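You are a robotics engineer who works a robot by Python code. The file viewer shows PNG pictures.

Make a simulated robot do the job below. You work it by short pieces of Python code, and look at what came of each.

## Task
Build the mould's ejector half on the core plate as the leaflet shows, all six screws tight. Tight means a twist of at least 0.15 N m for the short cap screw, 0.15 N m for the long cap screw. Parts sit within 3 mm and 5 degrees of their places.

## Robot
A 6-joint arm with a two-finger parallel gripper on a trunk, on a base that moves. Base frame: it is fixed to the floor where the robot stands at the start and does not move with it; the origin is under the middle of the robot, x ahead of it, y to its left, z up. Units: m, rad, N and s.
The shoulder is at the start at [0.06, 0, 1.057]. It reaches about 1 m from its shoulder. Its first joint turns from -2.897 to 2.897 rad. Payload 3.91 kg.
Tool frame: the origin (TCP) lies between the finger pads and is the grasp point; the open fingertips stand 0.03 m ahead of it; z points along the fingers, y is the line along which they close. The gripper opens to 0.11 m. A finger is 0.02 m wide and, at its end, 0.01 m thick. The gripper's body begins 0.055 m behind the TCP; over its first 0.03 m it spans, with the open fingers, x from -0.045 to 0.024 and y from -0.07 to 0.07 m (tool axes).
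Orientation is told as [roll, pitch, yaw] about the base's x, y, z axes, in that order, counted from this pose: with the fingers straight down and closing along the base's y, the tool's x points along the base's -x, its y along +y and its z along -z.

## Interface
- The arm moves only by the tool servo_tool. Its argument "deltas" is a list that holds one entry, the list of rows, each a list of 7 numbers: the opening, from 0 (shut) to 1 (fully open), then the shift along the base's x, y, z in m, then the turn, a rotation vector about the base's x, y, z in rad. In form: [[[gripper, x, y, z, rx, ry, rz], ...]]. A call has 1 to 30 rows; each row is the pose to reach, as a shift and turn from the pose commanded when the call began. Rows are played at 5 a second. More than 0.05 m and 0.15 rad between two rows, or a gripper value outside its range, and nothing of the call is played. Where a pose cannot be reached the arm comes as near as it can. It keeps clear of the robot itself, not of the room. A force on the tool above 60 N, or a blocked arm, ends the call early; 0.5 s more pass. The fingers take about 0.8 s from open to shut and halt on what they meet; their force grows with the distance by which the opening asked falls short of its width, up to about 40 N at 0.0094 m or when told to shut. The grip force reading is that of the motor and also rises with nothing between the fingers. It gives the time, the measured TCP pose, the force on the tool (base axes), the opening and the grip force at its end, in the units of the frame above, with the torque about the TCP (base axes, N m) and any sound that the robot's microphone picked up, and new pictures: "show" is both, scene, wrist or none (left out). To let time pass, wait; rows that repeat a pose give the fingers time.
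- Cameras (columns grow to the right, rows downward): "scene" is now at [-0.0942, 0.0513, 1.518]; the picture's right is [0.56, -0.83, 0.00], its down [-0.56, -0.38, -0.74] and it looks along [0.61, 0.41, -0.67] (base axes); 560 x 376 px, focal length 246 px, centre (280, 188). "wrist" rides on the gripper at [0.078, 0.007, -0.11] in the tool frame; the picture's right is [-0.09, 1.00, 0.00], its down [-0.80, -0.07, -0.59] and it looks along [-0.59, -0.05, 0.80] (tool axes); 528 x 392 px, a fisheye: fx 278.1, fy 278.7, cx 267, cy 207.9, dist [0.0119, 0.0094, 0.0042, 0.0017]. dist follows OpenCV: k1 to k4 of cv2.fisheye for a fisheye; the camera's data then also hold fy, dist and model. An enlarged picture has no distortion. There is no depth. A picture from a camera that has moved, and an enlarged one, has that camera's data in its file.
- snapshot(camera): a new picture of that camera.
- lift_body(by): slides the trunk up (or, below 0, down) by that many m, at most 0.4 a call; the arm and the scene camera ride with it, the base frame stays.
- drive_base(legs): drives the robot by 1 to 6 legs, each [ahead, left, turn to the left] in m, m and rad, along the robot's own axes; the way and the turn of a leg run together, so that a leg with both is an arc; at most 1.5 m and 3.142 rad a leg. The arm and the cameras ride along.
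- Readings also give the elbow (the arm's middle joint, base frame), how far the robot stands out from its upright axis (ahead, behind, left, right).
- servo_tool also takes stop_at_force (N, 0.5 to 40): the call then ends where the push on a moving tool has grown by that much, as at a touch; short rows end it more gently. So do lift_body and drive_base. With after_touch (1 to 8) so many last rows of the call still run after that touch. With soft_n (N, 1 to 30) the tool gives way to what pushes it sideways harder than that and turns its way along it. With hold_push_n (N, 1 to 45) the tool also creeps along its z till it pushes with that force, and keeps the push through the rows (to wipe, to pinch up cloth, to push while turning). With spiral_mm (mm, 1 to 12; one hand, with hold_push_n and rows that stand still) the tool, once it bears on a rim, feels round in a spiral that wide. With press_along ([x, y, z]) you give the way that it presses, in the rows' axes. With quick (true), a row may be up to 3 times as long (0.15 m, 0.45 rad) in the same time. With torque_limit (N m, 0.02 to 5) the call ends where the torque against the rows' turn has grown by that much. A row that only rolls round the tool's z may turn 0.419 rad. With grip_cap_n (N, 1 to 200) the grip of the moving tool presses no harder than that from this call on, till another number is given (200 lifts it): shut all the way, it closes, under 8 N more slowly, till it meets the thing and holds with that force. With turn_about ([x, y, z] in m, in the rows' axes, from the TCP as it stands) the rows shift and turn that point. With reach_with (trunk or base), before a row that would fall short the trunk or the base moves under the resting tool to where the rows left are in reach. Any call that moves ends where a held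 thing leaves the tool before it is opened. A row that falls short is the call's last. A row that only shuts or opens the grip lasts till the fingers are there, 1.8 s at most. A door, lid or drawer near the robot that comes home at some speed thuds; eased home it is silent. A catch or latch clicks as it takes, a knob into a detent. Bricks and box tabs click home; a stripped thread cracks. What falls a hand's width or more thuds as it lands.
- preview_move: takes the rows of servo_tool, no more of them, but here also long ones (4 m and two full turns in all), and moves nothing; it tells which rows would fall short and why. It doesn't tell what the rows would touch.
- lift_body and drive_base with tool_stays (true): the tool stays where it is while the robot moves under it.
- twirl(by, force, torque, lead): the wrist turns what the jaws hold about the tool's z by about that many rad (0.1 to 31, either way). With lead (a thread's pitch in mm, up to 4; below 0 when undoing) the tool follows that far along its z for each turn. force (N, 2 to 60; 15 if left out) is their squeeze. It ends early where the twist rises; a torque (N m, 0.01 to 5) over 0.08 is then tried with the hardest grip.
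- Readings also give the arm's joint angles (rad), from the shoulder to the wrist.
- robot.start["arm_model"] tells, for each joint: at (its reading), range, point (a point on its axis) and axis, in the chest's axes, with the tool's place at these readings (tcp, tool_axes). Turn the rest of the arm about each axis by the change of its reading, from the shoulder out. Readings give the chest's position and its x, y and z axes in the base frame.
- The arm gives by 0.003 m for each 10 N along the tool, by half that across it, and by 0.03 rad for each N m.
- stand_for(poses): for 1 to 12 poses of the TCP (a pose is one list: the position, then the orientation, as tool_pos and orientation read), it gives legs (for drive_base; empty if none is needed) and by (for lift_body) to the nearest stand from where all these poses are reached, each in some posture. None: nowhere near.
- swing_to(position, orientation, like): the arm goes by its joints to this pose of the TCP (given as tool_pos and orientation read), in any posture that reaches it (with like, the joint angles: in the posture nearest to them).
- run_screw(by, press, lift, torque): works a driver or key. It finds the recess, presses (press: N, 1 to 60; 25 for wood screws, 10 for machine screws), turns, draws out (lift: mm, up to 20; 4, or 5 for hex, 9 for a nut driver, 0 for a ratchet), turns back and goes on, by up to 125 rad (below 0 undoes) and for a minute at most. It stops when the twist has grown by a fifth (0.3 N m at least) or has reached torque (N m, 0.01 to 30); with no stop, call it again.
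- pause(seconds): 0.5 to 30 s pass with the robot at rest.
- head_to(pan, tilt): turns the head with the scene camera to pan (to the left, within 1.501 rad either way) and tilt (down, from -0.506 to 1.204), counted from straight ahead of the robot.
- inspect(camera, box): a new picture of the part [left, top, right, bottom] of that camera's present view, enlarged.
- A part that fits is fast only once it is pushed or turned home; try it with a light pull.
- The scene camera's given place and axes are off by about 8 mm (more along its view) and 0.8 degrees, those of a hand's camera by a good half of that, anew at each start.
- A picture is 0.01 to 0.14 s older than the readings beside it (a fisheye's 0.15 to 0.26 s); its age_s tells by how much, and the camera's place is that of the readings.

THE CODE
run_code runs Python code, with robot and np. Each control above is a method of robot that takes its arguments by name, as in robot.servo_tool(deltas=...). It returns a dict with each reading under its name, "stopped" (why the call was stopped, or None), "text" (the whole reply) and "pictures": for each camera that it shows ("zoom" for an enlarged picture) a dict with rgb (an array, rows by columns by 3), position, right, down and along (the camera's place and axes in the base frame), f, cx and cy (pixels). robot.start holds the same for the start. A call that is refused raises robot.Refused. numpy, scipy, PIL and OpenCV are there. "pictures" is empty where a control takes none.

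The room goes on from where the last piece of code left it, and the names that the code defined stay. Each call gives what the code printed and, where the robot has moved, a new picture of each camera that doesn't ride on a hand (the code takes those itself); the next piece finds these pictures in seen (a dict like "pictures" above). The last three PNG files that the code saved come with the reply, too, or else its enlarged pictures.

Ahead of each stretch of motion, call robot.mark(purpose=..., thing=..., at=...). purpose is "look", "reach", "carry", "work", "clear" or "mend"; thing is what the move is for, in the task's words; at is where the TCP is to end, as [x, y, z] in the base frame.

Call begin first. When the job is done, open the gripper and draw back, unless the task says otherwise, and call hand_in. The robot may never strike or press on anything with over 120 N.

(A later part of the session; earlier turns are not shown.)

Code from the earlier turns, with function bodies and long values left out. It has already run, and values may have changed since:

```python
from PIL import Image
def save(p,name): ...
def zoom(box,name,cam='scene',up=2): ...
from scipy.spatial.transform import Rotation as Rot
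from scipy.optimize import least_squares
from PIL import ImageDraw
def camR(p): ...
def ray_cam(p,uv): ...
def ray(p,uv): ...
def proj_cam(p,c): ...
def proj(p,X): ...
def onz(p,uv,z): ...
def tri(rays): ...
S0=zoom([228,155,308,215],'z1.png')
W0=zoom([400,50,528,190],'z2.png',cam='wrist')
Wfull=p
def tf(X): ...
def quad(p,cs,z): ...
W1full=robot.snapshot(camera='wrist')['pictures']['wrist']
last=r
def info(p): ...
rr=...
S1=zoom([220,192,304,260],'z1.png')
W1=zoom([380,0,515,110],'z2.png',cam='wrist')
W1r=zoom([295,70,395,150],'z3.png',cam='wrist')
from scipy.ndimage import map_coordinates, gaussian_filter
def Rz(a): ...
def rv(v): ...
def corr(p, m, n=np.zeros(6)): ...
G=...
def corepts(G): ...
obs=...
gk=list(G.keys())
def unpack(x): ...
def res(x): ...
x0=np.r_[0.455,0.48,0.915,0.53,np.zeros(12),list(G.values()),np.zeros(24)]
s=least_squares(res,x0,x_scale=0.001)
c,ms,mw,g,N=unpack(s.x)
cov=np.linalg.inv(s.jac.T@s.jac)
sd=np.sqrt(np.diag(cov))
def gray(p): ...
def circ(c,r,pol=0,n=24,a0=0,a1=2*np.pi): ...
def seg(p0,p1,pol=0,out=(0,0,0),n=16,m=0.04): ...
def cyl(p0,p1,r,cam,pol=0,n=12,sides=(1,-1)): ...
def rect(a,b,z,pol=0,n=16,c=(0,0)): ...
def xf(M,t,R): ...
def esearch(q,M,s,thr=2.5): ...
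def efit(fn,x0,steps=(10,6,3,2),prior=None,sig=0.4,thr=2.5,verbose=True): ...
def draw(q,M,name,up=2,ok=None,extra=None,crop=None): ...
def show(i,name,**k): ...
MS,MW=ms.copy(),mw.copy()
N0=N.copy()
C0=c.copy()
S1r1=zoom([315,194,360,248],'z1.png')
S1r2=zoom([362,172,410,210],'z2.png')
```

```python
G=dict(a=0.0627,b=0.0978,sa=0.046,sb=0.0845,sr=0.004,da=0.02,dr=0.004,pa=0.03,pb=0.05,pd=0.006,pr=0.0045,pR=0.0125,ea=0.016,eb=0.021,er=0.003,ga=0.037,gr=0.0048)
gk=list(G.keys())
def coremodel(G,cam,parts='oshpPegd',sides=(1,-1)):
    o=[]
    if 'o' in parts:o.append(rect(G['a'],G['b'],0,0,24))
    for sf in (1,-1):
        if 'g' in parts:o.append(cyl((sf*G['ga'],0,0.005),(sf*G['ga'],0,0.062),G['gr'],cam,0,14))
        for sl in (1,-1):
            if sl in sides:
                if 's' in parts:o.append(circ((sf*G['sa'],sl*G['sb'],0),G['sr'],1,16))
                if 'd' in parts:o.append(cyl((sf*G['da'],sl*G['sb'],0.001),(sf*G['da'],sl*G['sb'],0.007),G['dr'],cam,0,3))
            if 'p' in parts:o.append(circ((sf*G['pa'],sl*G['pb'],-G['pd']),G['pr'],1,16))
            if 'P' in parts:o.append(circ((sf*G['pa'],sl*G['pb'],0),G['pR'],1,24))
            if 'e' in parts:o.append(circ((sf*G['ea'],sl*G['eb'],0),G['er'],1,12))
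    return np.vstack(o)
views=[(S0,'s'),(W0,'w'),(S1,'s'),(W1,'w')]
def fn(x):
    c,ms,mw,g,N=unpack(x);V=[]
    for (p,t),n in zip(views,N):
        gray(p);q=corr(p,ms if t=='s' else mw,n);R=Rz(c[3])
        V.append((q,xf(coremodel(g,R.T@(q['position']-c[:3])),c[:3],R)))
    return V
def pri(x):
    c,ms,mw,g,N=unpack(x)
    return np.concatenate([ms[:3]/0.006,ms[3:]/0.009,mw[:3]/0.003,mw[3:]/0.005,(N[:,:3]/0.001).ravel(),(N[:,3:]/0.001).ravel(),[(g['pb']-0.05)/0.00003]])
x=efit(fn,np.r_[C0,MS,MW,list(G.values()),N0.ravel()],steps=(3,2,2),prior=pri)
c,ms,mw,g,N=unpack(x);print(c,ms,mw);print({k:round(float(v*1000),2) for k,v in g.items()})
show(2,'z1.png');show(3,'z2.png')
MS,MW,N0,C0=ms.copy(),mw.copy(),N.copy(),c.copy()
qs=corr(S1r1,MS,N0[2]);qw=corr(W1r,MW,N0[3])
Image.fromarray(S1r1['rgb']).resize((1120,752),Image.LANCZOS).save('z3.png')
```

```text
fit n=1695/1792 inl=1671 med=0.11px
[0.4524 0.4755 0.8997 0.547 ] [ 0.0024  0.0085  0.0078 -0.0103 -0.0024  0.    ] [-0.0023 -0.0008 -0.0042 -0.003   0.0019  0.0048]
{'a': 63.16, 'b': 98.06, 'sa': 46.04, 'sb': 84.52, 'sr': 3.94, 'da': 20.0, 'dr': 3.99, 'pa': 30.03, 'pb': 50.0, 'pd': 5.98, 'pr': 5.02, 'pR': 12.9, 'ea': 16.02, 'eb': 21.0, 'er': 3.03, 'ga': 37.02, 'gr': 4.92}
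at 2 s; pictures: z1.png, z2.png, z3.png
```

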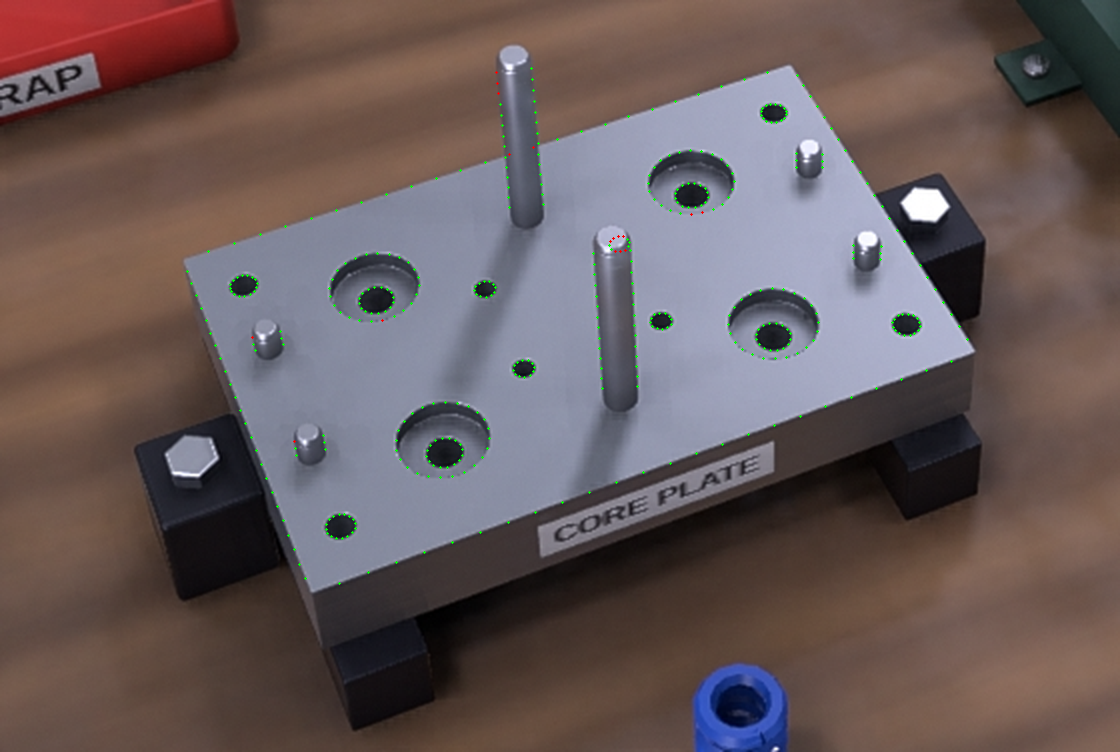

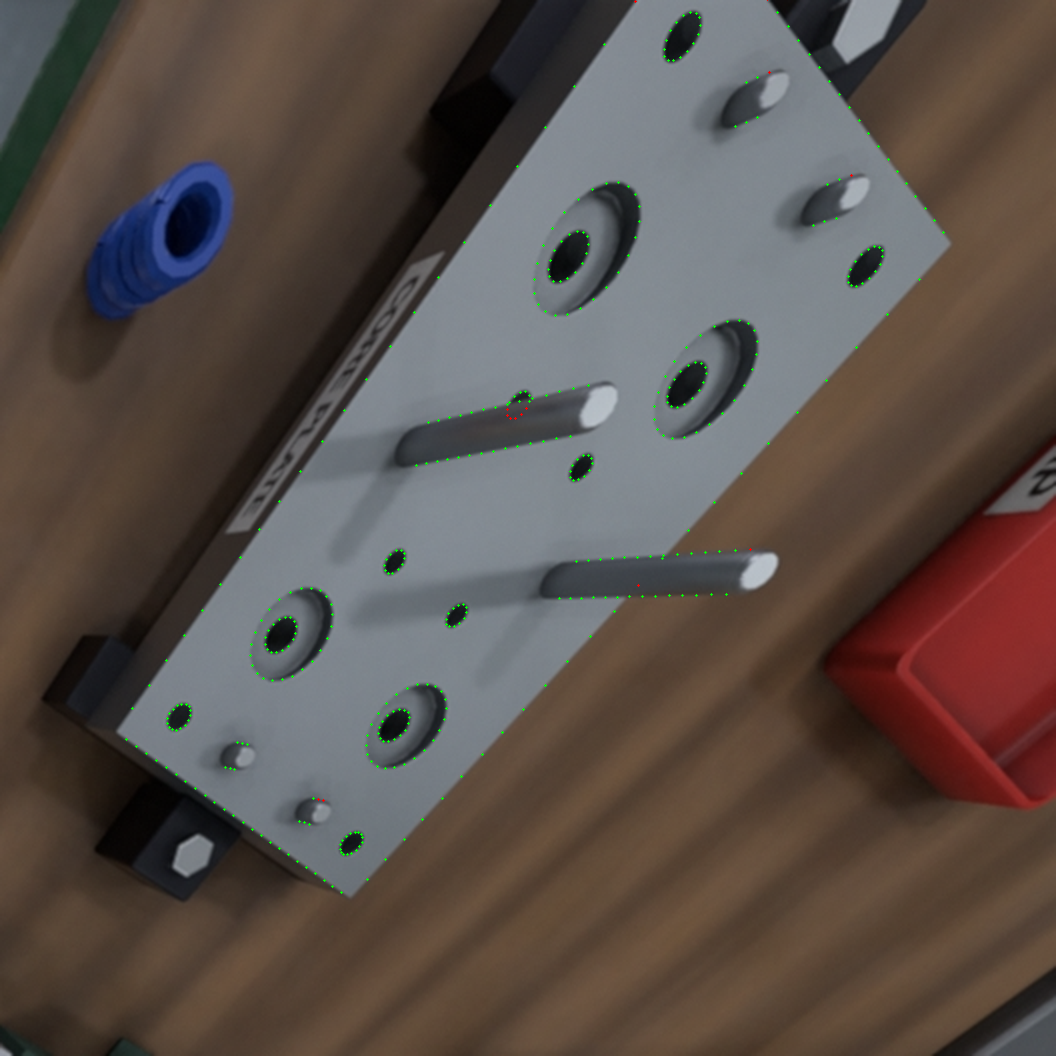

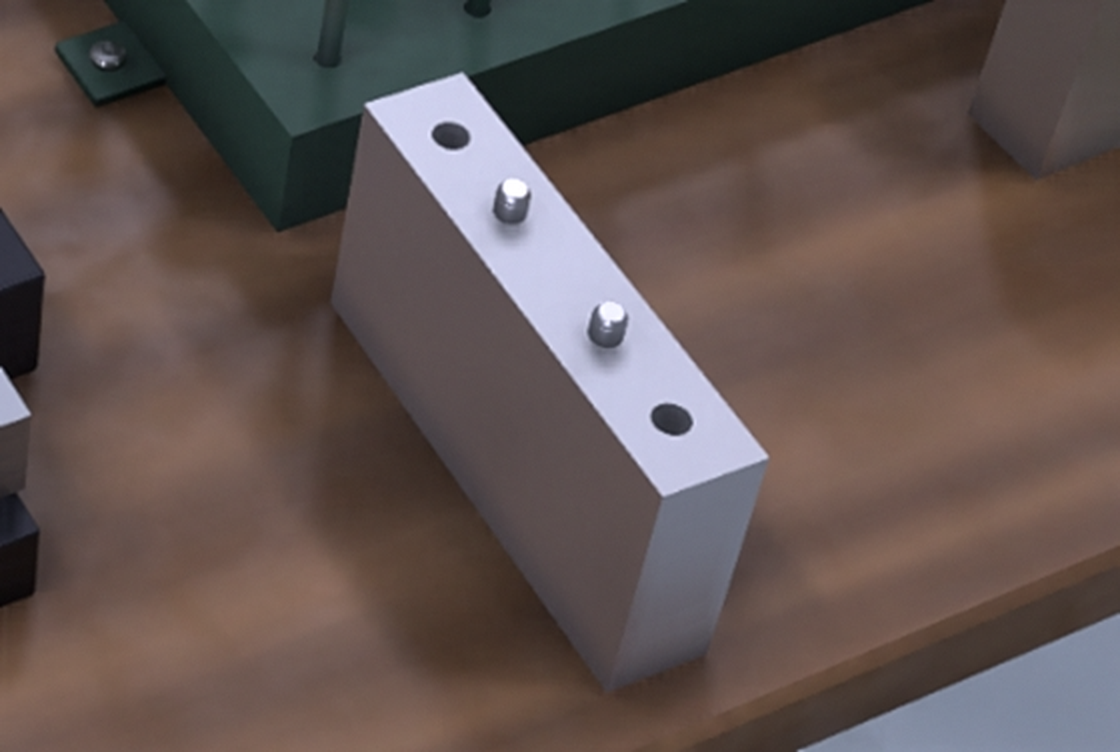

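```python
G=dict(a=0.063,b=0.098,sa=0.046,sb=0.0845,sr=0.00395,da=0.02,dr=0.004,pa=0.03,pb=0.05,pd=0.006,pr=0.005,pR=0.0129,ea=0.016,eb=0.021,er=0.003,ga=0.037,gr=0.00495)
for k,(a,b) in {'hF':((671,419),(265,531)),'hB':((451,135),(727,804)),'dF':((610,312),(410,626)),'FL':((662,497),(223,392)),'FLb':((609,694),(161,296)),'FRb':((706,655),(77,446))}.items():
    print(k,tri([ray(qs,np.array(a)/2),ray(qw,np.array(b)/2)]))
def railmodel(cam,H=0.08,w=0.0135,hr=0.0043,parts='thdv'):
    # origin: middle of the top face, x along the rail
    o=[];a=0.063
    if 't' in parts:o.append(rect(a,w,0,-1,20))
    for s in (1,-1):
        if 'h' in parts:o.append(circ((s*0.046,0,0),hr,1,20))
        if 'd' in parts:o.append(cyl((s*0.02,0,0.001),(s*0.02,0,0.006),0.004,cam,1,3))
    if 'v' in parts:
        for sx in (1,-1):
            for sy in (1,-1):
                M=seg((sx*a,sy*w,0),(sx*a,sy*w,-H),0,n=10)
                if not(cam[0]*sx>a or cam[1]*sy>w): M[:,:3]+=10
                o.append(M)
    return np.vstack(o)
hF=tri([ray(qs,np.array((671,419))/2),ray(qw,np.array((265,531))/2)])[0];hB=tri([ray(qs,np.array((451,135))/2),ray(qw,np.array((727,804))/2)])[0]
def objfn(qs_,model,rot=lambda x:Rz(x[3])):
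    def fn(x):
        R=rot(x);return [(q,xf(model(R.T@(q['position']-x[:3]),x),x[:3],R)) for q in qs_]
    return fn
d=hB-hF
x=efit(objfn([qs,qw],lambda cam,x:railmodel(cam,w=x[4],hr=x[5])),np.r_[(hF+hB)/2,np.arctan2(d[1],d[0]),0.0135,0.0043],steps=(5,3,2));print(x,efit.sd);rail1=x[:4].copy()
show(1,'z1.png')
q2=corr(S1r2,MS,N0[2]);a=onz(q2,(404/2,332/2),rail1[2]);b=onz(q2,(793/2,181/2),rail1[2]);d=b-a;print(np.linalg.norm(d))
x2=efit(objfn([q2],lambda cam,x_:railmodel(cam,w=x[4],hr=x[5])),np.r_[(a+b)/2,np.arctan2(d[1],d[0])],steps=(5,3,2),prior=lambda y:np.array([(y[2]-rail1[2])/0.001]));print(x2);rail2=x2.copy()
show(0,'z2.png')
```

```text
hF (array([0.449 , 0.221 , 0.9201]), [8.592524049982752e-05, 8.592524049978272e-05])
hB (array([0.5284, 0.2667, 0.9207]), [0.00010772413029535601, 0.00010772413029529909])
dF (array([0.4712, 0.2339, 0.9277]), [0.0003625344934632089, 0.0003625344934631841])
FL (array([0.4277, 0.2242, 0.9195]), [0.00011490246870105429, 0.00011490246870100713])
FLb (array([0.4283, 0.2241, 0.8471]), [0.0006134933169189345, 0.0006134933169190012])
FRb (array([0.4429, 0.2008, 0.8453]), [0.00031180573130935716, 0.000311805731309238])
  fit n=309/344 inl=305 med=0.14px
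[0.4891 0.2437 0.9198 0.5202 0.0136 0.0044] [0.     0.     0.0001 0.0003 0.     0.    ]
0.0920657255177809
  fit n=150/172 inl=149 med=0.09px
[ 0.6482  0.0584  0.9193 -0.9937]
at 2 s; pictures: z1.png, z2.png
```

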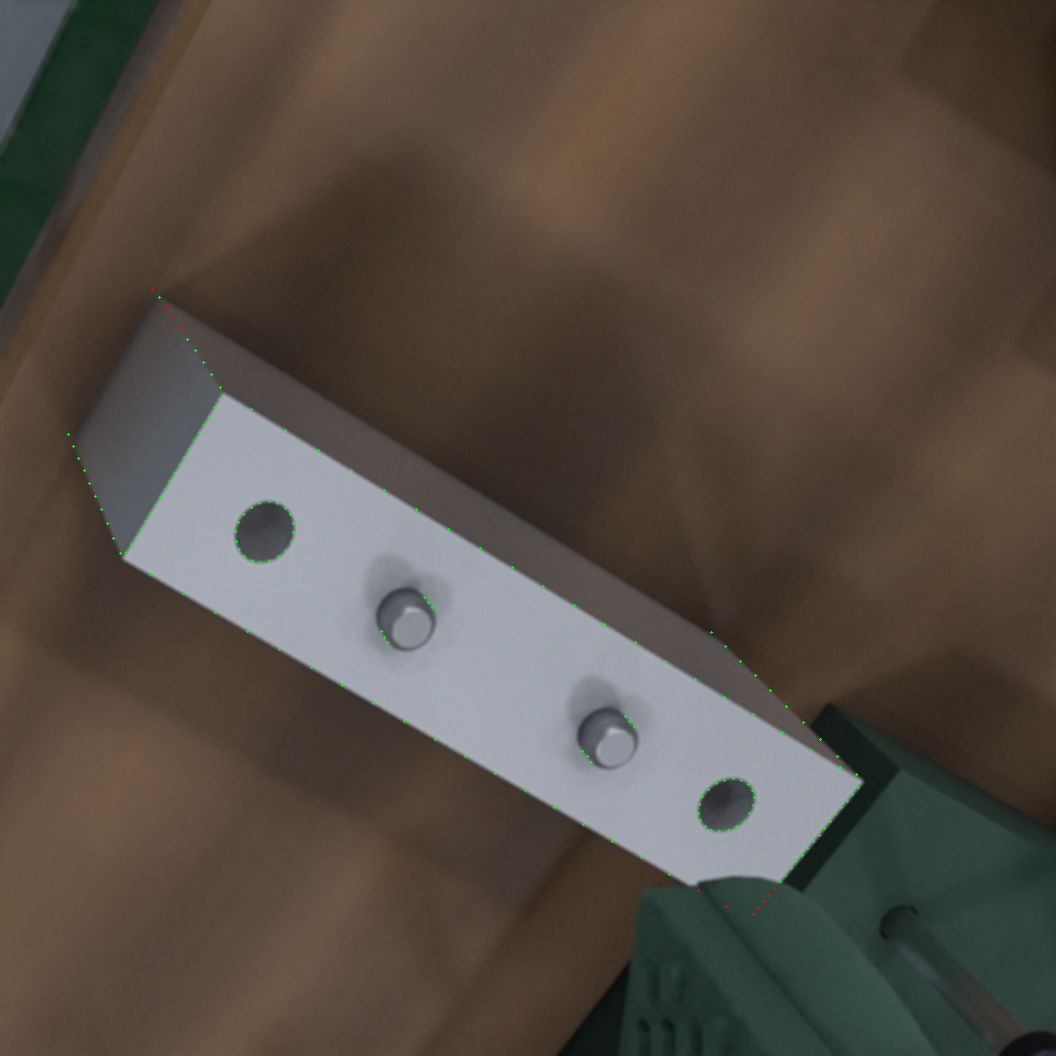

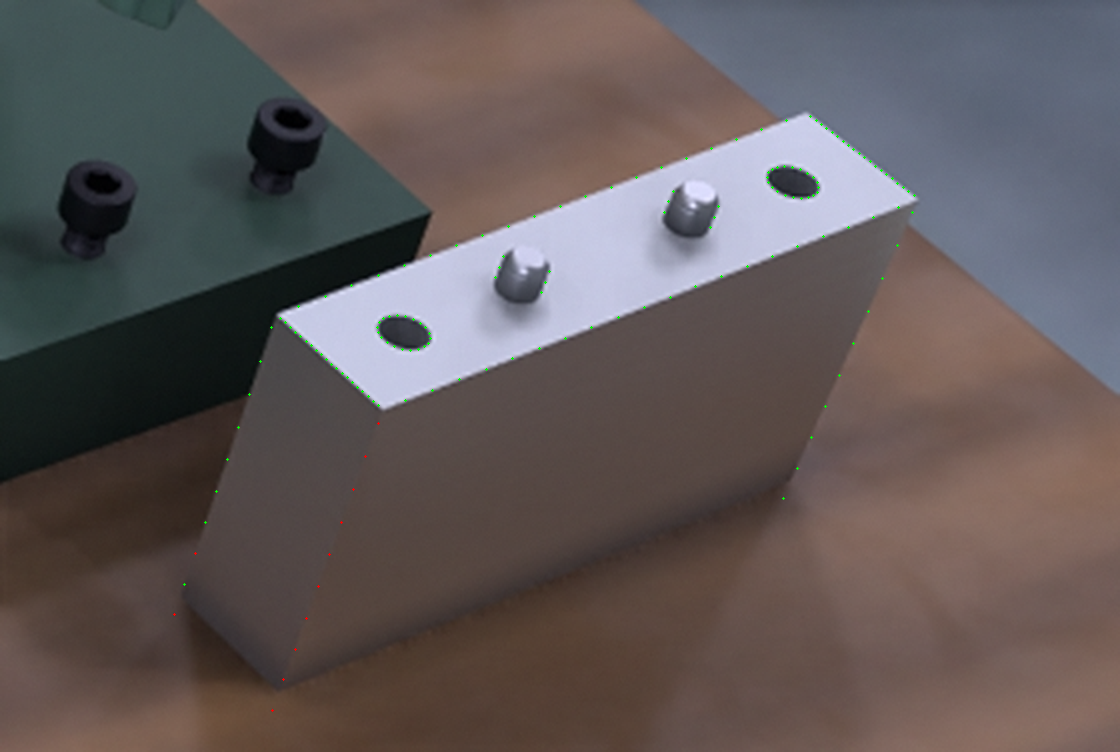

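```python
D0=np.diag([-1.,1,-1])
def Rtool(o): return Rot.from_euler('xyz',o).as_matrix()@D0
def Ryaw(y): return Rz(y)@D0
def yawof(R): return Rot.from_matrix(R@D0).as_euler('xyz')[2]
cmd=dict(p=np.array([0.3885,0.1668,1.190]),yaw=-0.4705,tilt=np.zeros(3),g=0.11)
LOG=[]
def cmdR(c=None):
    c=c or cmd;return rv(c['tilt'])@Ryaw(c['yaw'])
def brief(r):
    print('t=%.1f pos'%r['clock'],r['tool_pos'],'ori',r['orientation'],'F',r['contact_force'],'M',r['moment'],'gap',r['finger_gap'],'gf',r['finger_force'],'| cmd',cmd['p'],round(cmd['yaw'],4),'stop:',r['stopped'],{k:v for k,v in r.items() if k not in robot.start})
def W(p=None,yaw=None,g=None,tilt=None,v=None,r=0.03): return dict(p=p,yaw=yaw,g=g,tilt=tilt,v=v,r=r)
def plan(wps,vmax=0.22,acc=0.5,wmax=0.68):
    S=[np.r_[cmd['p'],cmd['yaw'],cmd['tilt'],cmd['g']]];vs=[];rs=[0]
    for w in wps:
        s=S[-1].copy()
        if w['p'] is not None:s[:3]=w['p']
        if w['yaw'] is not None:s[3]=w['yaw']
        if w['tilt'] is not None:s[4:7]=w['tilt']
        if w['g'] is not None:s[7]=w['g']
        S.append(s);vs.append(w['v'] or vmax);rs.append(w['r'])
    pts=[S[0]];vl=[];n=len(S)
    def L(a,b): return max(np.linalg.norm(a[:3]-b[:3]),1e-6)
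    for i in range(1,n):
        if i<n-1 and rs[i]>0:
            fa=min(rs[i]/L(S[i-1],S[i]),0.5 if i>1 else 0.9);fb=min(rs[i]/L(S[i],S[i+1]),0.5 if i<n-2 else 0.9)
            a=S[i]+(S[i-1]-S[i])*fa;b=S[i]+(S[i+1]-S[i])*fb
        else:a=S[i];b=None
        st=pts[-1]
        for t in np.linspace(0,1,61)[1:]:pts.append(st+(a-st)*t);vl.append(vs[i-1])
        if b is not None:
            for t in np.linspace(0,1,31)[1:]:pts.append((1-t)**2*a+2*t*(1-t)*S[i]+t*t*b);vl.append(vs[i-1] if t<0.5 else vs[i])
    pts=np.array(pts);vl=np.array(vl);d=np.diff(pts,axis=0)
    ds=np.maximum(np.maximum(np.linalg.norm(d[:,:3],axis=1),np.linalg.norm(d[:,3:7],axis=1)*vmax/wmax),1e-9)
    v=np.r_[0.01,np.minimum(vl[1:],vl[:-1]),0.005]
    for i in range(len(ds)):v[i+1]=min(v[i+1],np.sqrt(v[i]**2+2*acc*ds[i]))
    for i in range(len(ds)-1,-1,-1):v[i]=min(v[i],np.sqrt(v[i+1]**2+2*0.6*acc*ds[i]))
    t=np.r_[0,np.cumsum(2*ds/(v[1:]+v[:-1]))];m=max(1,int(np.ceil(t[-1]/0.2)))
    ts=np.linspace(0,t[-1],m+1)[1:]
    return [np.array([np.interp(tt,t,pts[:,k]) for k in range(8)]) for tt in ts]
def torows(states):
    R0=cmdR();rows=[]
    for s in states:
        R=rv(s[4:7])@Ryaw(s[3]);rows.append([float(np.clip(s[7]/0.11,0,1))]+[float(a) for a in s[:3]-cmd['p']]+[float(a) for a in Rot.from_matrix(R@R0.T).as_rotvec()])
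    return rows
def play(states,quiet=False,**kw):
    global last
    while len(states):
        k=len(states) if len(states)<=30 else int(np.ceil(len(states)/np.ceil(len(states)/30)))
        ch,states=states[:k],states[k:]
        r=robot.servo_tool(deltas=[torows(ch)],**kw);last=r;s=ch[-1]
        cmd.update(p=s[:3].copy(),yaw=float(s[3]),tilt=s[4:7].copy(),g=float(s[7]))
        if r['stopped']:
            print('STOPPED',r['text']);cmd['p']=np.array(r['tool_pos']);cmd['yaw']+=(r['orientation'][2]-cmd['yaw']+np.pi)%(2*np.pi)-np.pi;break
    LOG.append((dict(cmd),{k:v for k,v in r.items() if k not in('pictures',)}))
    if not quiet:brief(r)
    return r
def go(*wps,tail=(),vmax=0.22,quiet=False,**kw):
    st=plan(wps,vmax)
    for g_ in tail:
        s=st[-1].copy()
        if g_ is not None:s[7]=g_
        st.append(s)
    return play(st,quiet,**kw)
def mark(purpose,thing,at): robot.mark(purpose=purpose,thing=thing,at=[float(a) for a in at])
def wz(box=None,name=None):
    if box is None:p=robot.snapshot(camera='wrist')['pictures']['wrist']
    else:p=robot.inspect(camera='wrist',box=[float(b) for b in box])['pictures']['zoom']
    p['tool']=(np.array(last['tool_pos']),np.array(last['orientation']));p['cmd']=dict(cmd);gray(p)
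    if name:draw(p,None,name)
    return p
up=np.array([0,0,1.])
grasp=rail1[:3]-0.012*up
mark('reach','spacer block (first)',grasp)
go(W(rail1[:3]+0.12*up+np.array([-0.01,-0.008,0]),rail1[3],0.06,r=0.05),W(rail1[:3]+0.055*up))
Wa=wz(name='z1.png')
```

```text
t=5.6 pos [0.4879, 0.2446, 0.9755] ori [-0.005, -0.002, 0.519] F [0.0, 0.7, -0.3] M [-0.02, 0.0, -0.04] gap 0.0601 gf 0.1 | cmd [0.4891 0.2437 0.9748] 0.5202 stop: None {"joints allow a turn about the tool's z of": [3.316, -2.618]}
at 6 s; pictures: scene, z1.png
```

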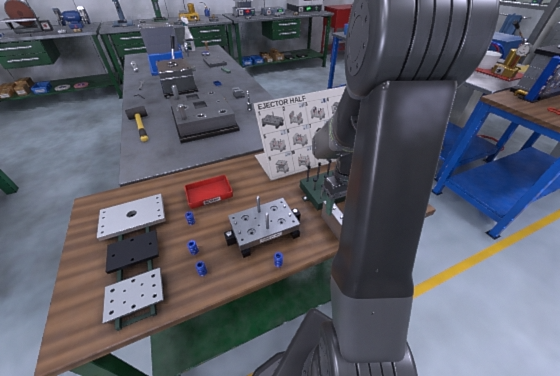

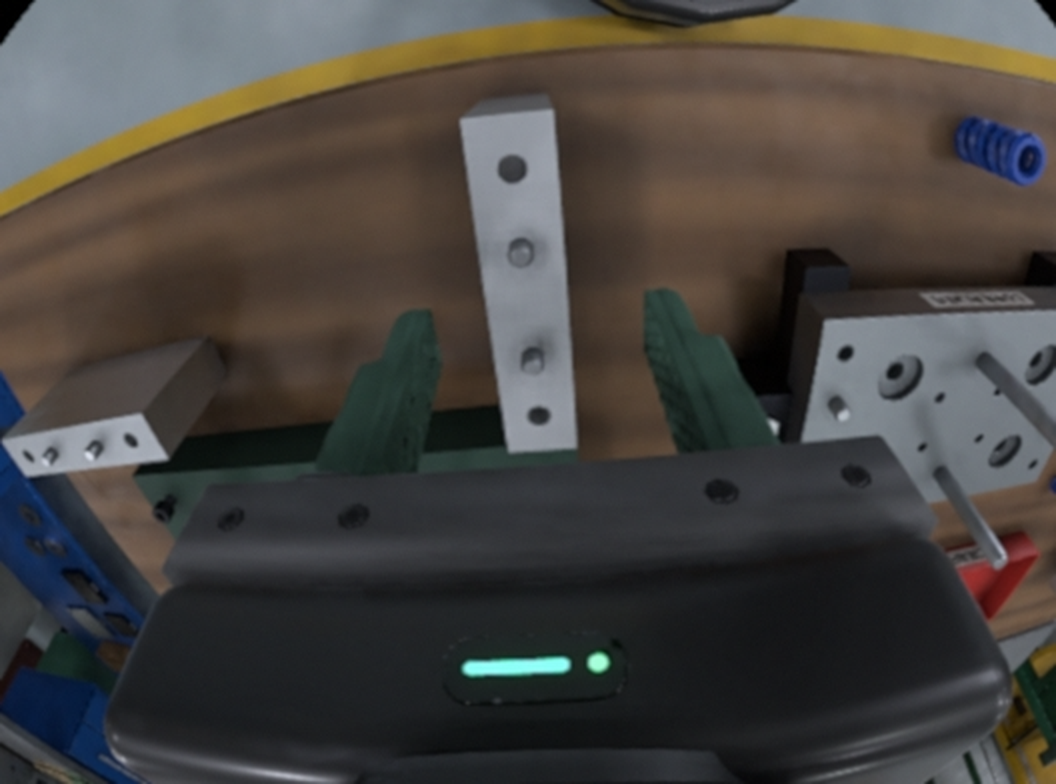

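```python
def T(R,t): M=np.eye(4);M[:3,:3]=R;M[:3,3]=t;return M
def Tcam(p): return T(camR(p),p['position'])
def Tv(v): return T(rv(v[3:6]),v[:3])
def vT(M): return np.r_[M[:3,3],Rot.from_matrix(M[:3,:3]).as_rotvec()]
inv=np.linalg.inv
def T4(x): return T(Rz(x[3]),x[:3])
def withT(p,M):
    gray(p);q=dict(p);q['position']=M[:3,3].copy();q['right'],q['down'],q['along']=M[:3,:3].T;return q
def Tread(p): return T(Rtool(p['tool'][1]),p['tool'][0])
W0['tool']=(np.array(robot.start['tool_pos']),np.array(robot.start['orientation']));W1['tool']=(np.array([0.3881,0.167,1.1899]),np.array([0.001,0.001,-0.471]))
for p in (W0,W1,Wa): print(vT(inv(Tread(p))@Tcam(p)))
Xn=Tv(np.mean([vT(inv(Tread(p))@Tcam(p)) for p in (W0,W1,Wa)],0));Xn[:3,3]=[0.078,0.007,-0.11];Xn0=Xn.copy()
X=Xn@Tv(MW);C=T4(C0)
def bodymask(q):
    # hides what the gripper body and fingers cover in a wrist picture
    g=q['cmd']['g'] if 'cmd' in q else 0.11
    g=q.get('gap',g)
    def m(P,uv):
        d=((P-q['position'])@camR(q))@X[:3,:3].T;o=X[:3,3]
        t=(-0.055-o[2])/d[:,2];H=o+d*t[:,None]
        ok=~((H[:,0]<0.028)&(abs(H[:,1])<0.08)&(t<1))
        for z in np.linspace(-0.055,0.031,24):
            t=(z-o[2])/d[:,2];H=o+d*t[:,None]
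            ok&=~((abs(H[:,0])<0.0125)&(abs(H[:,1])>g/2-0.0015)&(abs(H[:,1])<g/2+(0.012 if z>0.008 else 0.021))&(t<1.02))
        return ok
    return m
def wq(p,M):
    q=withT(p,M);q['mask']=bodymask(q);return q
def camguess(p):  # wrist camera in core frame, from the readings
    a=Tcam(p)@inv(Xn)@X;b=Tread(p)@X
    return inv(C)@a@Tv(0.5*vT(inv(a)@b))
def locate(ps,model,M0=None,steps=(8,5,3,2),pw=0.004,wrist=True,verbose=True):
    M0=camguess(ps[0]) if M0 is None else M0
    def fn(x):
        M=M0@Tv(x);return [((wq if wrist else withT)(p,M),model(M[:3,3])) for p in ps]
    x=efit(fn,np.zeros(6),steps=steps,prior=lambda x:np.r_[x[:3]/pw,x[3:]/0.01],verbose=verbose)
    return M0@Tv(x),efit.sd.copy()
def boxaround(Pc,M,p=Wa,pad=6):
    uv=proj(withT(Wa,M),np.array(Pc));lo=uv.min(0)-pad;hi=uv.max(0)+pad
    return [max(lo[0],0),max(lo[1],0),min(hi[0],528),min(hi[1],392)]
Sc,sd=locate([S1],lambda c:coremodel(G,c),inv(C)@Tcam(corr(S1,MS,N0[2])),steps=(2,2),wrist=False);print(sd)
HE=[]
for p,n in ((W0,N0[1]),(W1,N0[3])):
    M,sd=locate([p],lambda c:coremodel(G,c),inv(C)@Tcam(corr(p,MW,n)),steps=(2,2));HE.append((p,M,sd));print(sd)
Wa2=wz([395,130,528,270]);Wa3=wz([215,40,305,235]);Wa4=wz([0,160,120,245])
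M,sd=locate([Wa,Wa2],lambda c:coremodel(G,c));print(sd,vT(inv(camguess(Wa))@M));HE.append((Wa,M,sd));show(1,'z1.png');Ma=M
def handeye(extra=None,verbose=True):
    global C,X,Xn
    def un(x): return T4(x[:4]),Xn0@Tv(x[4:10]),Xn0@Tv(x[10:16])
    def rs(x):
        C_,X_,Xn_=un(x);o=[x[10:13]/0.0003,x[13:16]/0.002];e=vT(inv(Xn_)@X_);o+=[e[:3]/0.003,e[3:]/0.005]
        for p,M,sd in HE:
            Tt=C_@M@inv(X_);sp=np.hypot(0.0008,np.linalg.norm(sd[:3]));sr=np.hypot(0.001,np.linalg.norm(sd[3:]))
            for e in (vT(inv(Tt)@Tread(p)),vT(inv(Tt@Xn_)@Tcam(p))): o+=[e[:3]/sp,e[3:]/sr]
        if extra:o.append(extra(X_))
        return np.concatenate(o)
    s=least_squares(rs,np.r_[C[:3,3],np.arctan2(C[1,0],C[0,0]),vT(inv(Xn0)@X),vT(inv(Xn0)@Xn)],x_scale=1e-3)
    C,X,Xn=un(s.x);sd=np.sqrt(np.diag(inv(s.jac.T@s.jac)))
    if verbose:print('C',s.x[:4],sd[:4],'\nX',vT(X),sd[4:10],'rms',np.sqrt(np.mean(s.fun**2)))
handeye()
RH=0.072
def fitobj(ps,M,model,T0,steps=(8,5,3,2),free=6,extra0=(),pw=0.01,pr=0.03,verbose=True):
    # pose of an object in the frame in which the camera pose M is given
    qs_=[wq(p,M) if 'tool' in p else withT(p,M) for p in ps]
    def pose(x): return T0@Tv(x[:6])
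    def fn(x):
        P=pose(x);cam=(inv(P)@M)[:3,3];return [(q,xf(model(cam,*x[6:]),P[:3,3],P[:3,:3])) for q in qs_]
    w=np.r_[np.ones(3)*pw,[pr,pr] if free==6 else [1e-5,1e-5],0.05]
    x=efit(fn,np.r_[np.zeros(6),extra0],steps=steps,prior=lambda x:x[:6]/w,verbose=verbose);fitobj.x=x[6:]
    return pose(x)
rm=lambda cam:railmodel(cam,H=0.07,w=0.01355,hr=0.00445)
R1c=fitobj([Wa3],Ma,rm,inv(T4(C0))@T4(rail1));show(0,'z2.png');print(vT(R1c),efit.sd)
print('scene-based',vT(inv(T4(C0))@T4(rail1)))
print('rail in tool',vT(X@inv(Ma)@R1c@T(D0,np.zeros(3))))
R2c=fitobj([Wa4],Ma,rm,inv(T4(C0))@T4(rail2));print(vT(R2c),vT(inv(T4(C0))@T4(rail2)))
Wa5=wz([180,125,360,240],'z3.png')
```

```text
[ 0.0768  0.0085 -0.1117 -0.482  -0.5282  1.5949]
[ 0.0772  0.0063 -0.1089 -0.4819 -0.5287  1.595 ]
[ 0.0785  0.0066 -0.1101 -0.4823 -0.5251  1.5976]
  fit n=431/448 inl=428 med=0.09px
[0.0004 0.0006 0.0002 0.0007 0.0005 0.0003]
  fit n=417/448 inl=408 med=0.13px
[0.0002 0.0004 0.0004 0.0006 0.0006 0.0005]
  fit n=428/448 inl=425 med=0.13px
[0.0003 0.0002 0.0003 0.0005 0.0006 0.0005]
  fit n=508/896 inl=472 med=0.27px
[0.0001 0.0001 0.0002 0.0005 0.0005 0.0003] [ 0.0029  0.0019  0.0018 -0.0005 -0.0002 -0.0016]
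C [0.4548 0.4728 0.8968 0.5433] [0.0012 0.001  0.003  0.0039] 
X [ 0.0788  0.0043 -0.1101 -0.486  -0.5294  1.6017] [0.0009 0.002  0.0025 0.0007 0.0024 0.0032] rms 0.7150367910106323
  fit n=152/172 inl=150 med=0.06px
[-0.0892 -0.2171  0.0205 -0.0015 -0.0019 -0.026 ] [0.     0.     0.0001 0.0009 0.0007 0.0004]
scene-based [-0.0892 -0.217   0.0201  0.      0.     -0.0268]
rail in tool [-0.0005 -0.0048  0.0578 -0.0025 -0.0001  0.0017]
  fit n=158/172 inl=158 med=0.08px
[-0.05   -0.4577  0.0209  0.0003 -0.0041 -1.5417] [-0.0497 -0.458   0.0196  0.      0.     -1.5407]
at 6 s; pictures: z1.png, z2.png, z3.png
```

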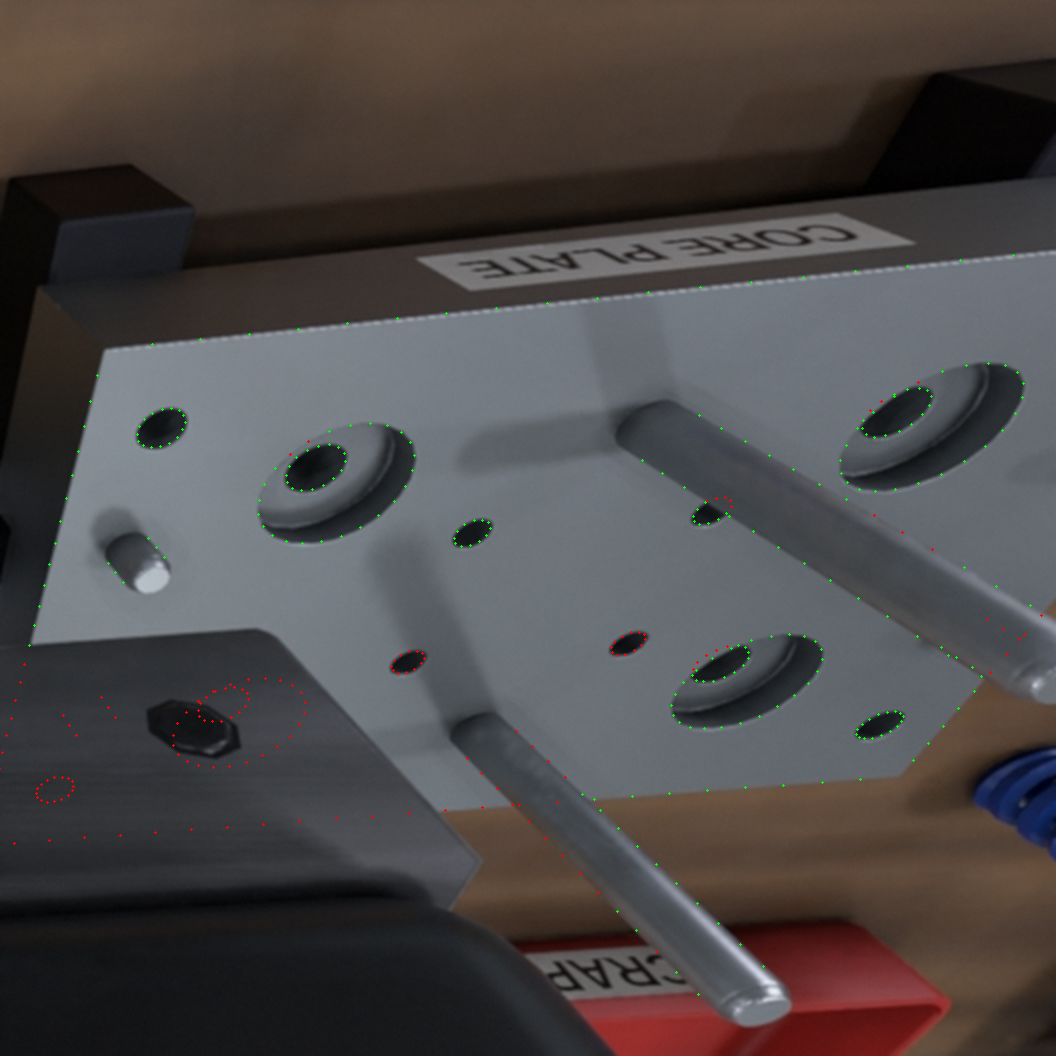

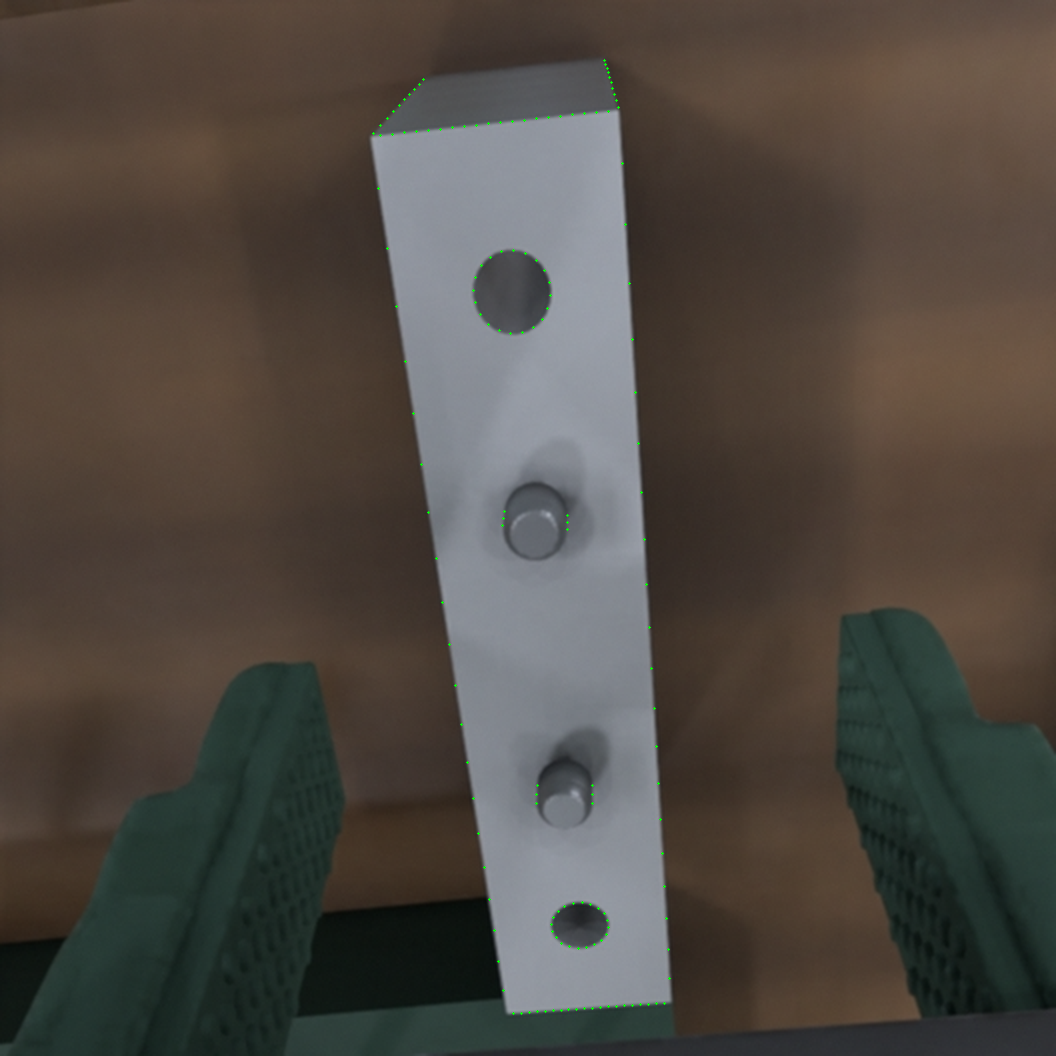

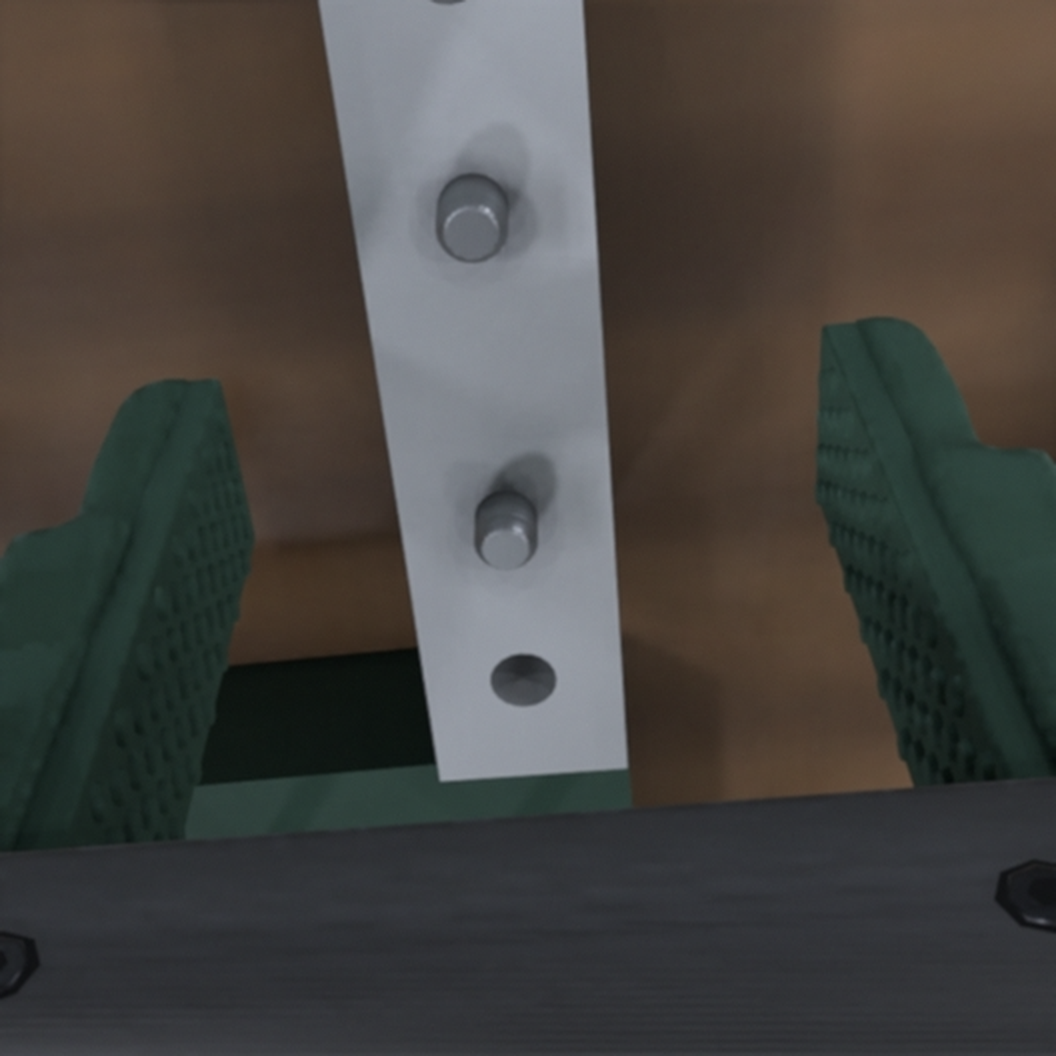

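```python
FT=[(Wa5,(220,379),(1,-1)),(Wa5,(255,540),(-1,-1)),(Wa5,(821,326),(1,1)),(Wa5,(816,497),(-1,1))]
for p,uv,s_ in FT: print(s_,onz(withT(p,X),np.array(uv)/2,0.03))
Wf1=wz([195,145,235,195],'z1.png');Wf2=wz([310,135,350,185],'z2.png')
```

```text
(1, -1) [ 0.0146 -0.0302  0.03  ]
(-1, -1) [-0.0042 -0.0303  0.03  ]
(1, 1) [0.0146 0.0293 0.03  ]
(-1, 1) [-0.0046  0.0293  0.03  ]
at 6 s; pictures: z1.png, z2.png
```

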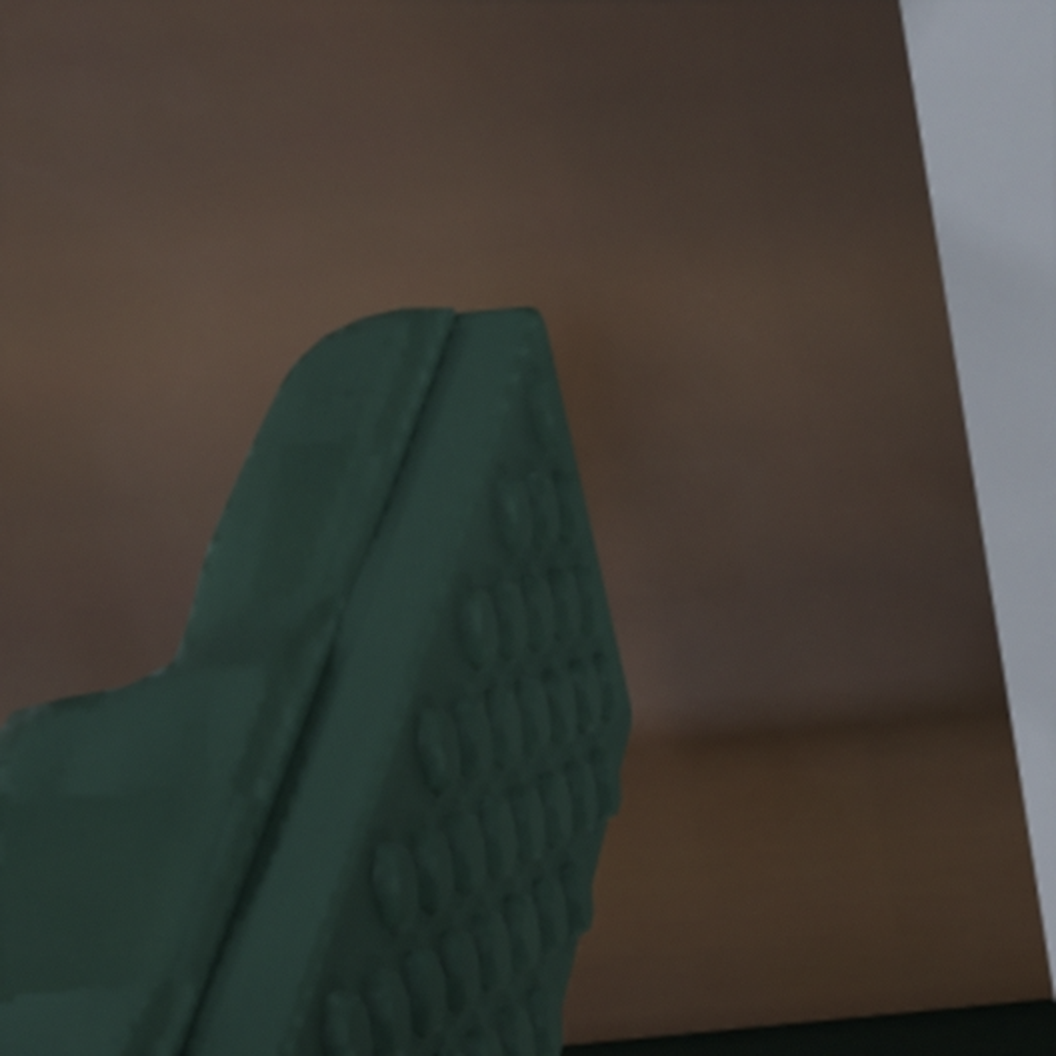

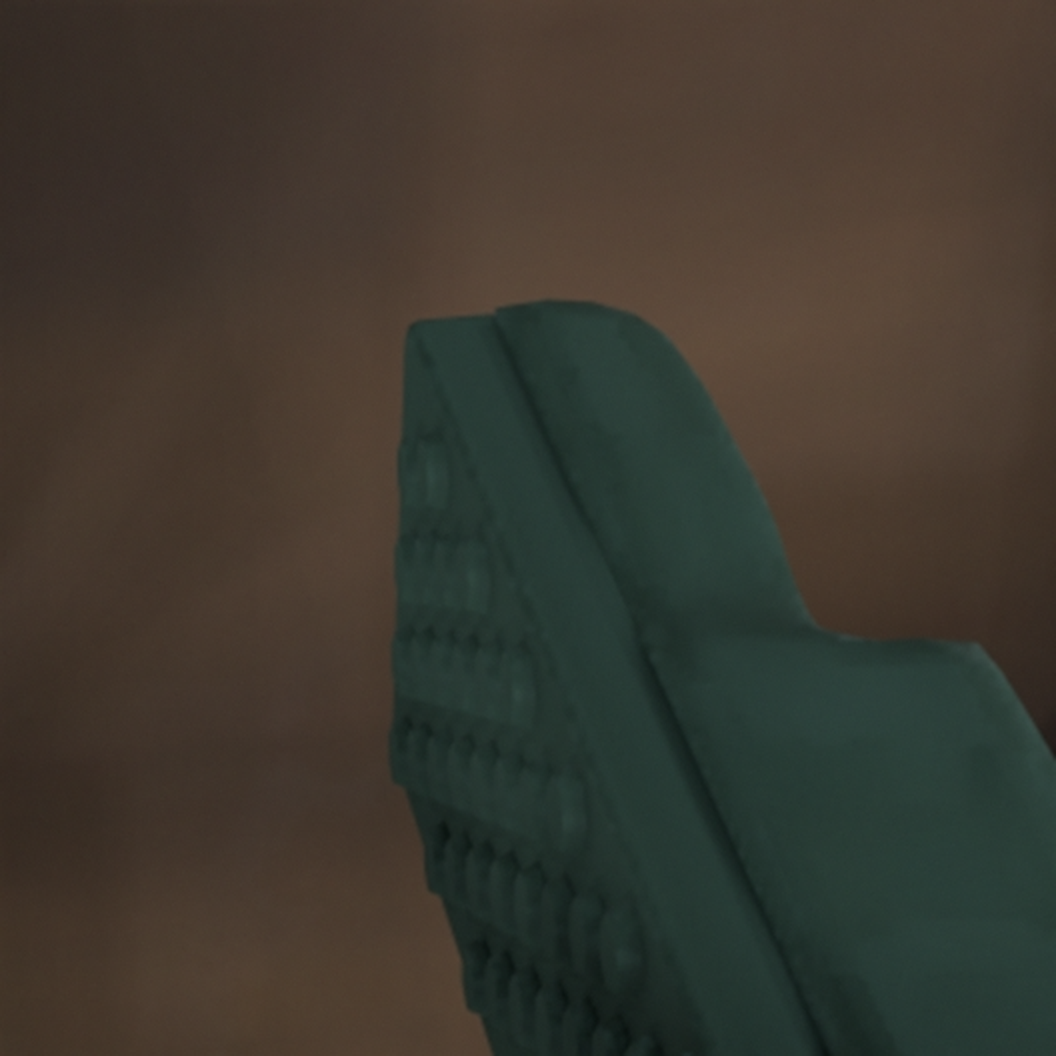

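```python
draw(W1r,None,'z1.png',up=6,crop=(1850,2550,2450,3150))
o1,d1=ray(withT(W1r,X),(642/2,890/2));o2,d2=ray(withT(Wf2,X),(409/2,324/2))
print(tri([(o1-np.array([0,0.1097/2,0]),d1),(o2-np.array([0,0.0601/2,0]),d2)]))
o3,d3=ray(withT(Wf1,X),(541/2,308/2))
for z in (0.03,0.033,0.036): print(z,o2+d2*(z-o2[2])/d2[2],o3+d3*(z-o3[2])/d3[2],onz(withT(Wf1,X),(632/2,712/2),z),onz(withT(Wf2,X),(392/2,778/2),z))
```

```text
(array([0.0126, 0.0002, 0.0345]), [3.8029511094311104e-05, 3.802951109431467e-05])
0.03 [0.0146 0.0294 0.03  ] [ 0.0146 -0.0302  0.03  ] [-0.0037 -0.0302  0.03  ] [-0.0052  0.0293  0.03  ]
0.033 [0.0132 0.03   0.033 ] [ 0.0132 -0.0309  0.033 ] [-0.0055 -0.0309  0.033 ] [-0.007   0.0299  0.033 ]
0.036 [0.0118 0.0305 0.036 ] [ 0.0118 -0.0317  0.036 ] [-0.0073 -0.0317  0.036 ] [-0.0088  0.0304  0.036 ]
at 6 s; pictures: z1.png
```

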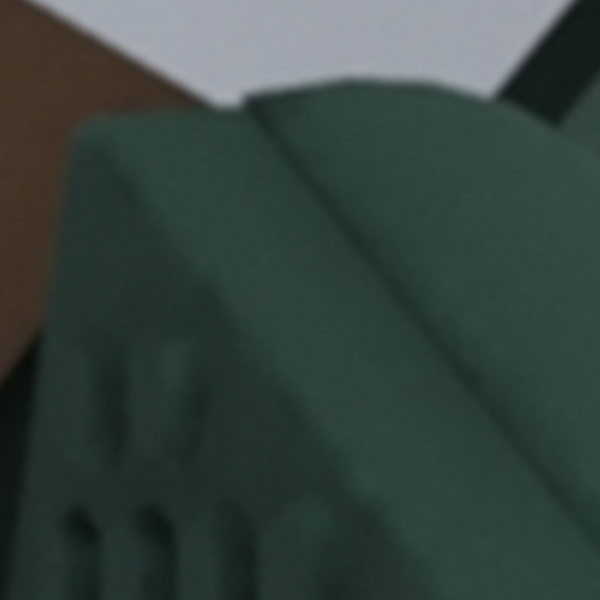

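```python
# fingertip corners in camera coordinates (gap 0.0601)
FTc=[(inv(X)@np.r_[P,1])[:3] for P in (o2+d2*(0.0345-o2[2])/d2[2],o3+d3*(0.0345-o3[2])/d3[2],onz(withT(Wf1,X),(632/2,712/2),0.0345),onz(withT(Wf2,X),(392/2,778/2),0.0345))]
def fing(X_):
    P=np.array([(X_@np.r_[c_,1])[:3] for c_ in FTc])
    return np.array([P[:,0].mean()/0.0008,P[:,1].mean()/0.0002,(P[:,2].mean()-0.03)/0.0005,(P[0,0]-P[1,0])/0.0002])
handeye(fing);print(fing(X))
def cmd_for(Tgoal,Tnow):
    # commanded pose that brings the tool from Tnow to Tgoal (both in the core frame)
    Rc=C[:3,:3];p=cmd['p']+Rc@(Tgoal[:3,3]-Tnow[:3,3]);R=Rc@Tgoal[:3,:3]@Tnow[:3,:3].T@Rc.T@cmdR()
    Y=R@D0;yaw=np.arctan2(Y[1,0]-Y[0,1],Y[0,0]+Y[1,1]);yaw=cmd['yaw']+(yaw-cmd['yaw']+np.pi)%(2*np.pi)-np.pi
    return p,yaw,Rot.from_matrix(Y@Rz(yaw).T).as_rotvec()
def Tt(p,yaw): return T(Ryaw(yaw),np.array(p,float))
def yawT(M): return np.arctan2(M[1,0],M[0,0])
Tnow=Ma@inv(X);print('tool in core',Tnow[:3,3],Rot.from_matrix(Tnow[:3,:3]@D0).as_euler('xyz'))
p,yw,tl=cmd_for(Tt(R1c[:3,3]-0.010*up,yawT(R1c)),Tnow);print(p,yw,tl)
go(W(p+0.04*up,yw,tilt=tl),W(p,g=0.045),tail=(0.0,0.0),vmax=0.15)
Wg=wz(name='z1.png');Wg2=wz([205,0,315,240])
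```

```text
C [0.4557 0.4734 0.9011 0.5448] [0.0009 0.0004 0.0006 0.0024] 
X [ 0.0772  0.0048 -0.1145 -0.4863 -0.529   1.6003] [0.0003 0.0006 0.0005 0.0007 0.0015 0.002 ] rms 0.7817257382351468
[ 1.4017 -0.1101  0.2441  0.4989]
tool in core [-0.0912 -0.2126  0.0739] [-0.0041 -0.0017 -0.0257]
[0.4931 0.2409 0.9114] 0.519971966535949 [0.0027 0.0035 0.    ]
t=7.7 pos [0.4927, 0.2408, 0.9116] ori [0.002, 0.003, 0.52] F [-0.5, -0.6, -0.3] M [-0.08, 0.01, 0.01] gap 0.0266 gf 39.7 | cmd [0.4931 0.2409 0.9114] 0.52 stop: None {'mean force': [-0.93, -1.25, 0.41], "joints allow a turn about the tool's z of": [3.316, -2.618]}
at 8 s; pictures: scene, z1.png
```

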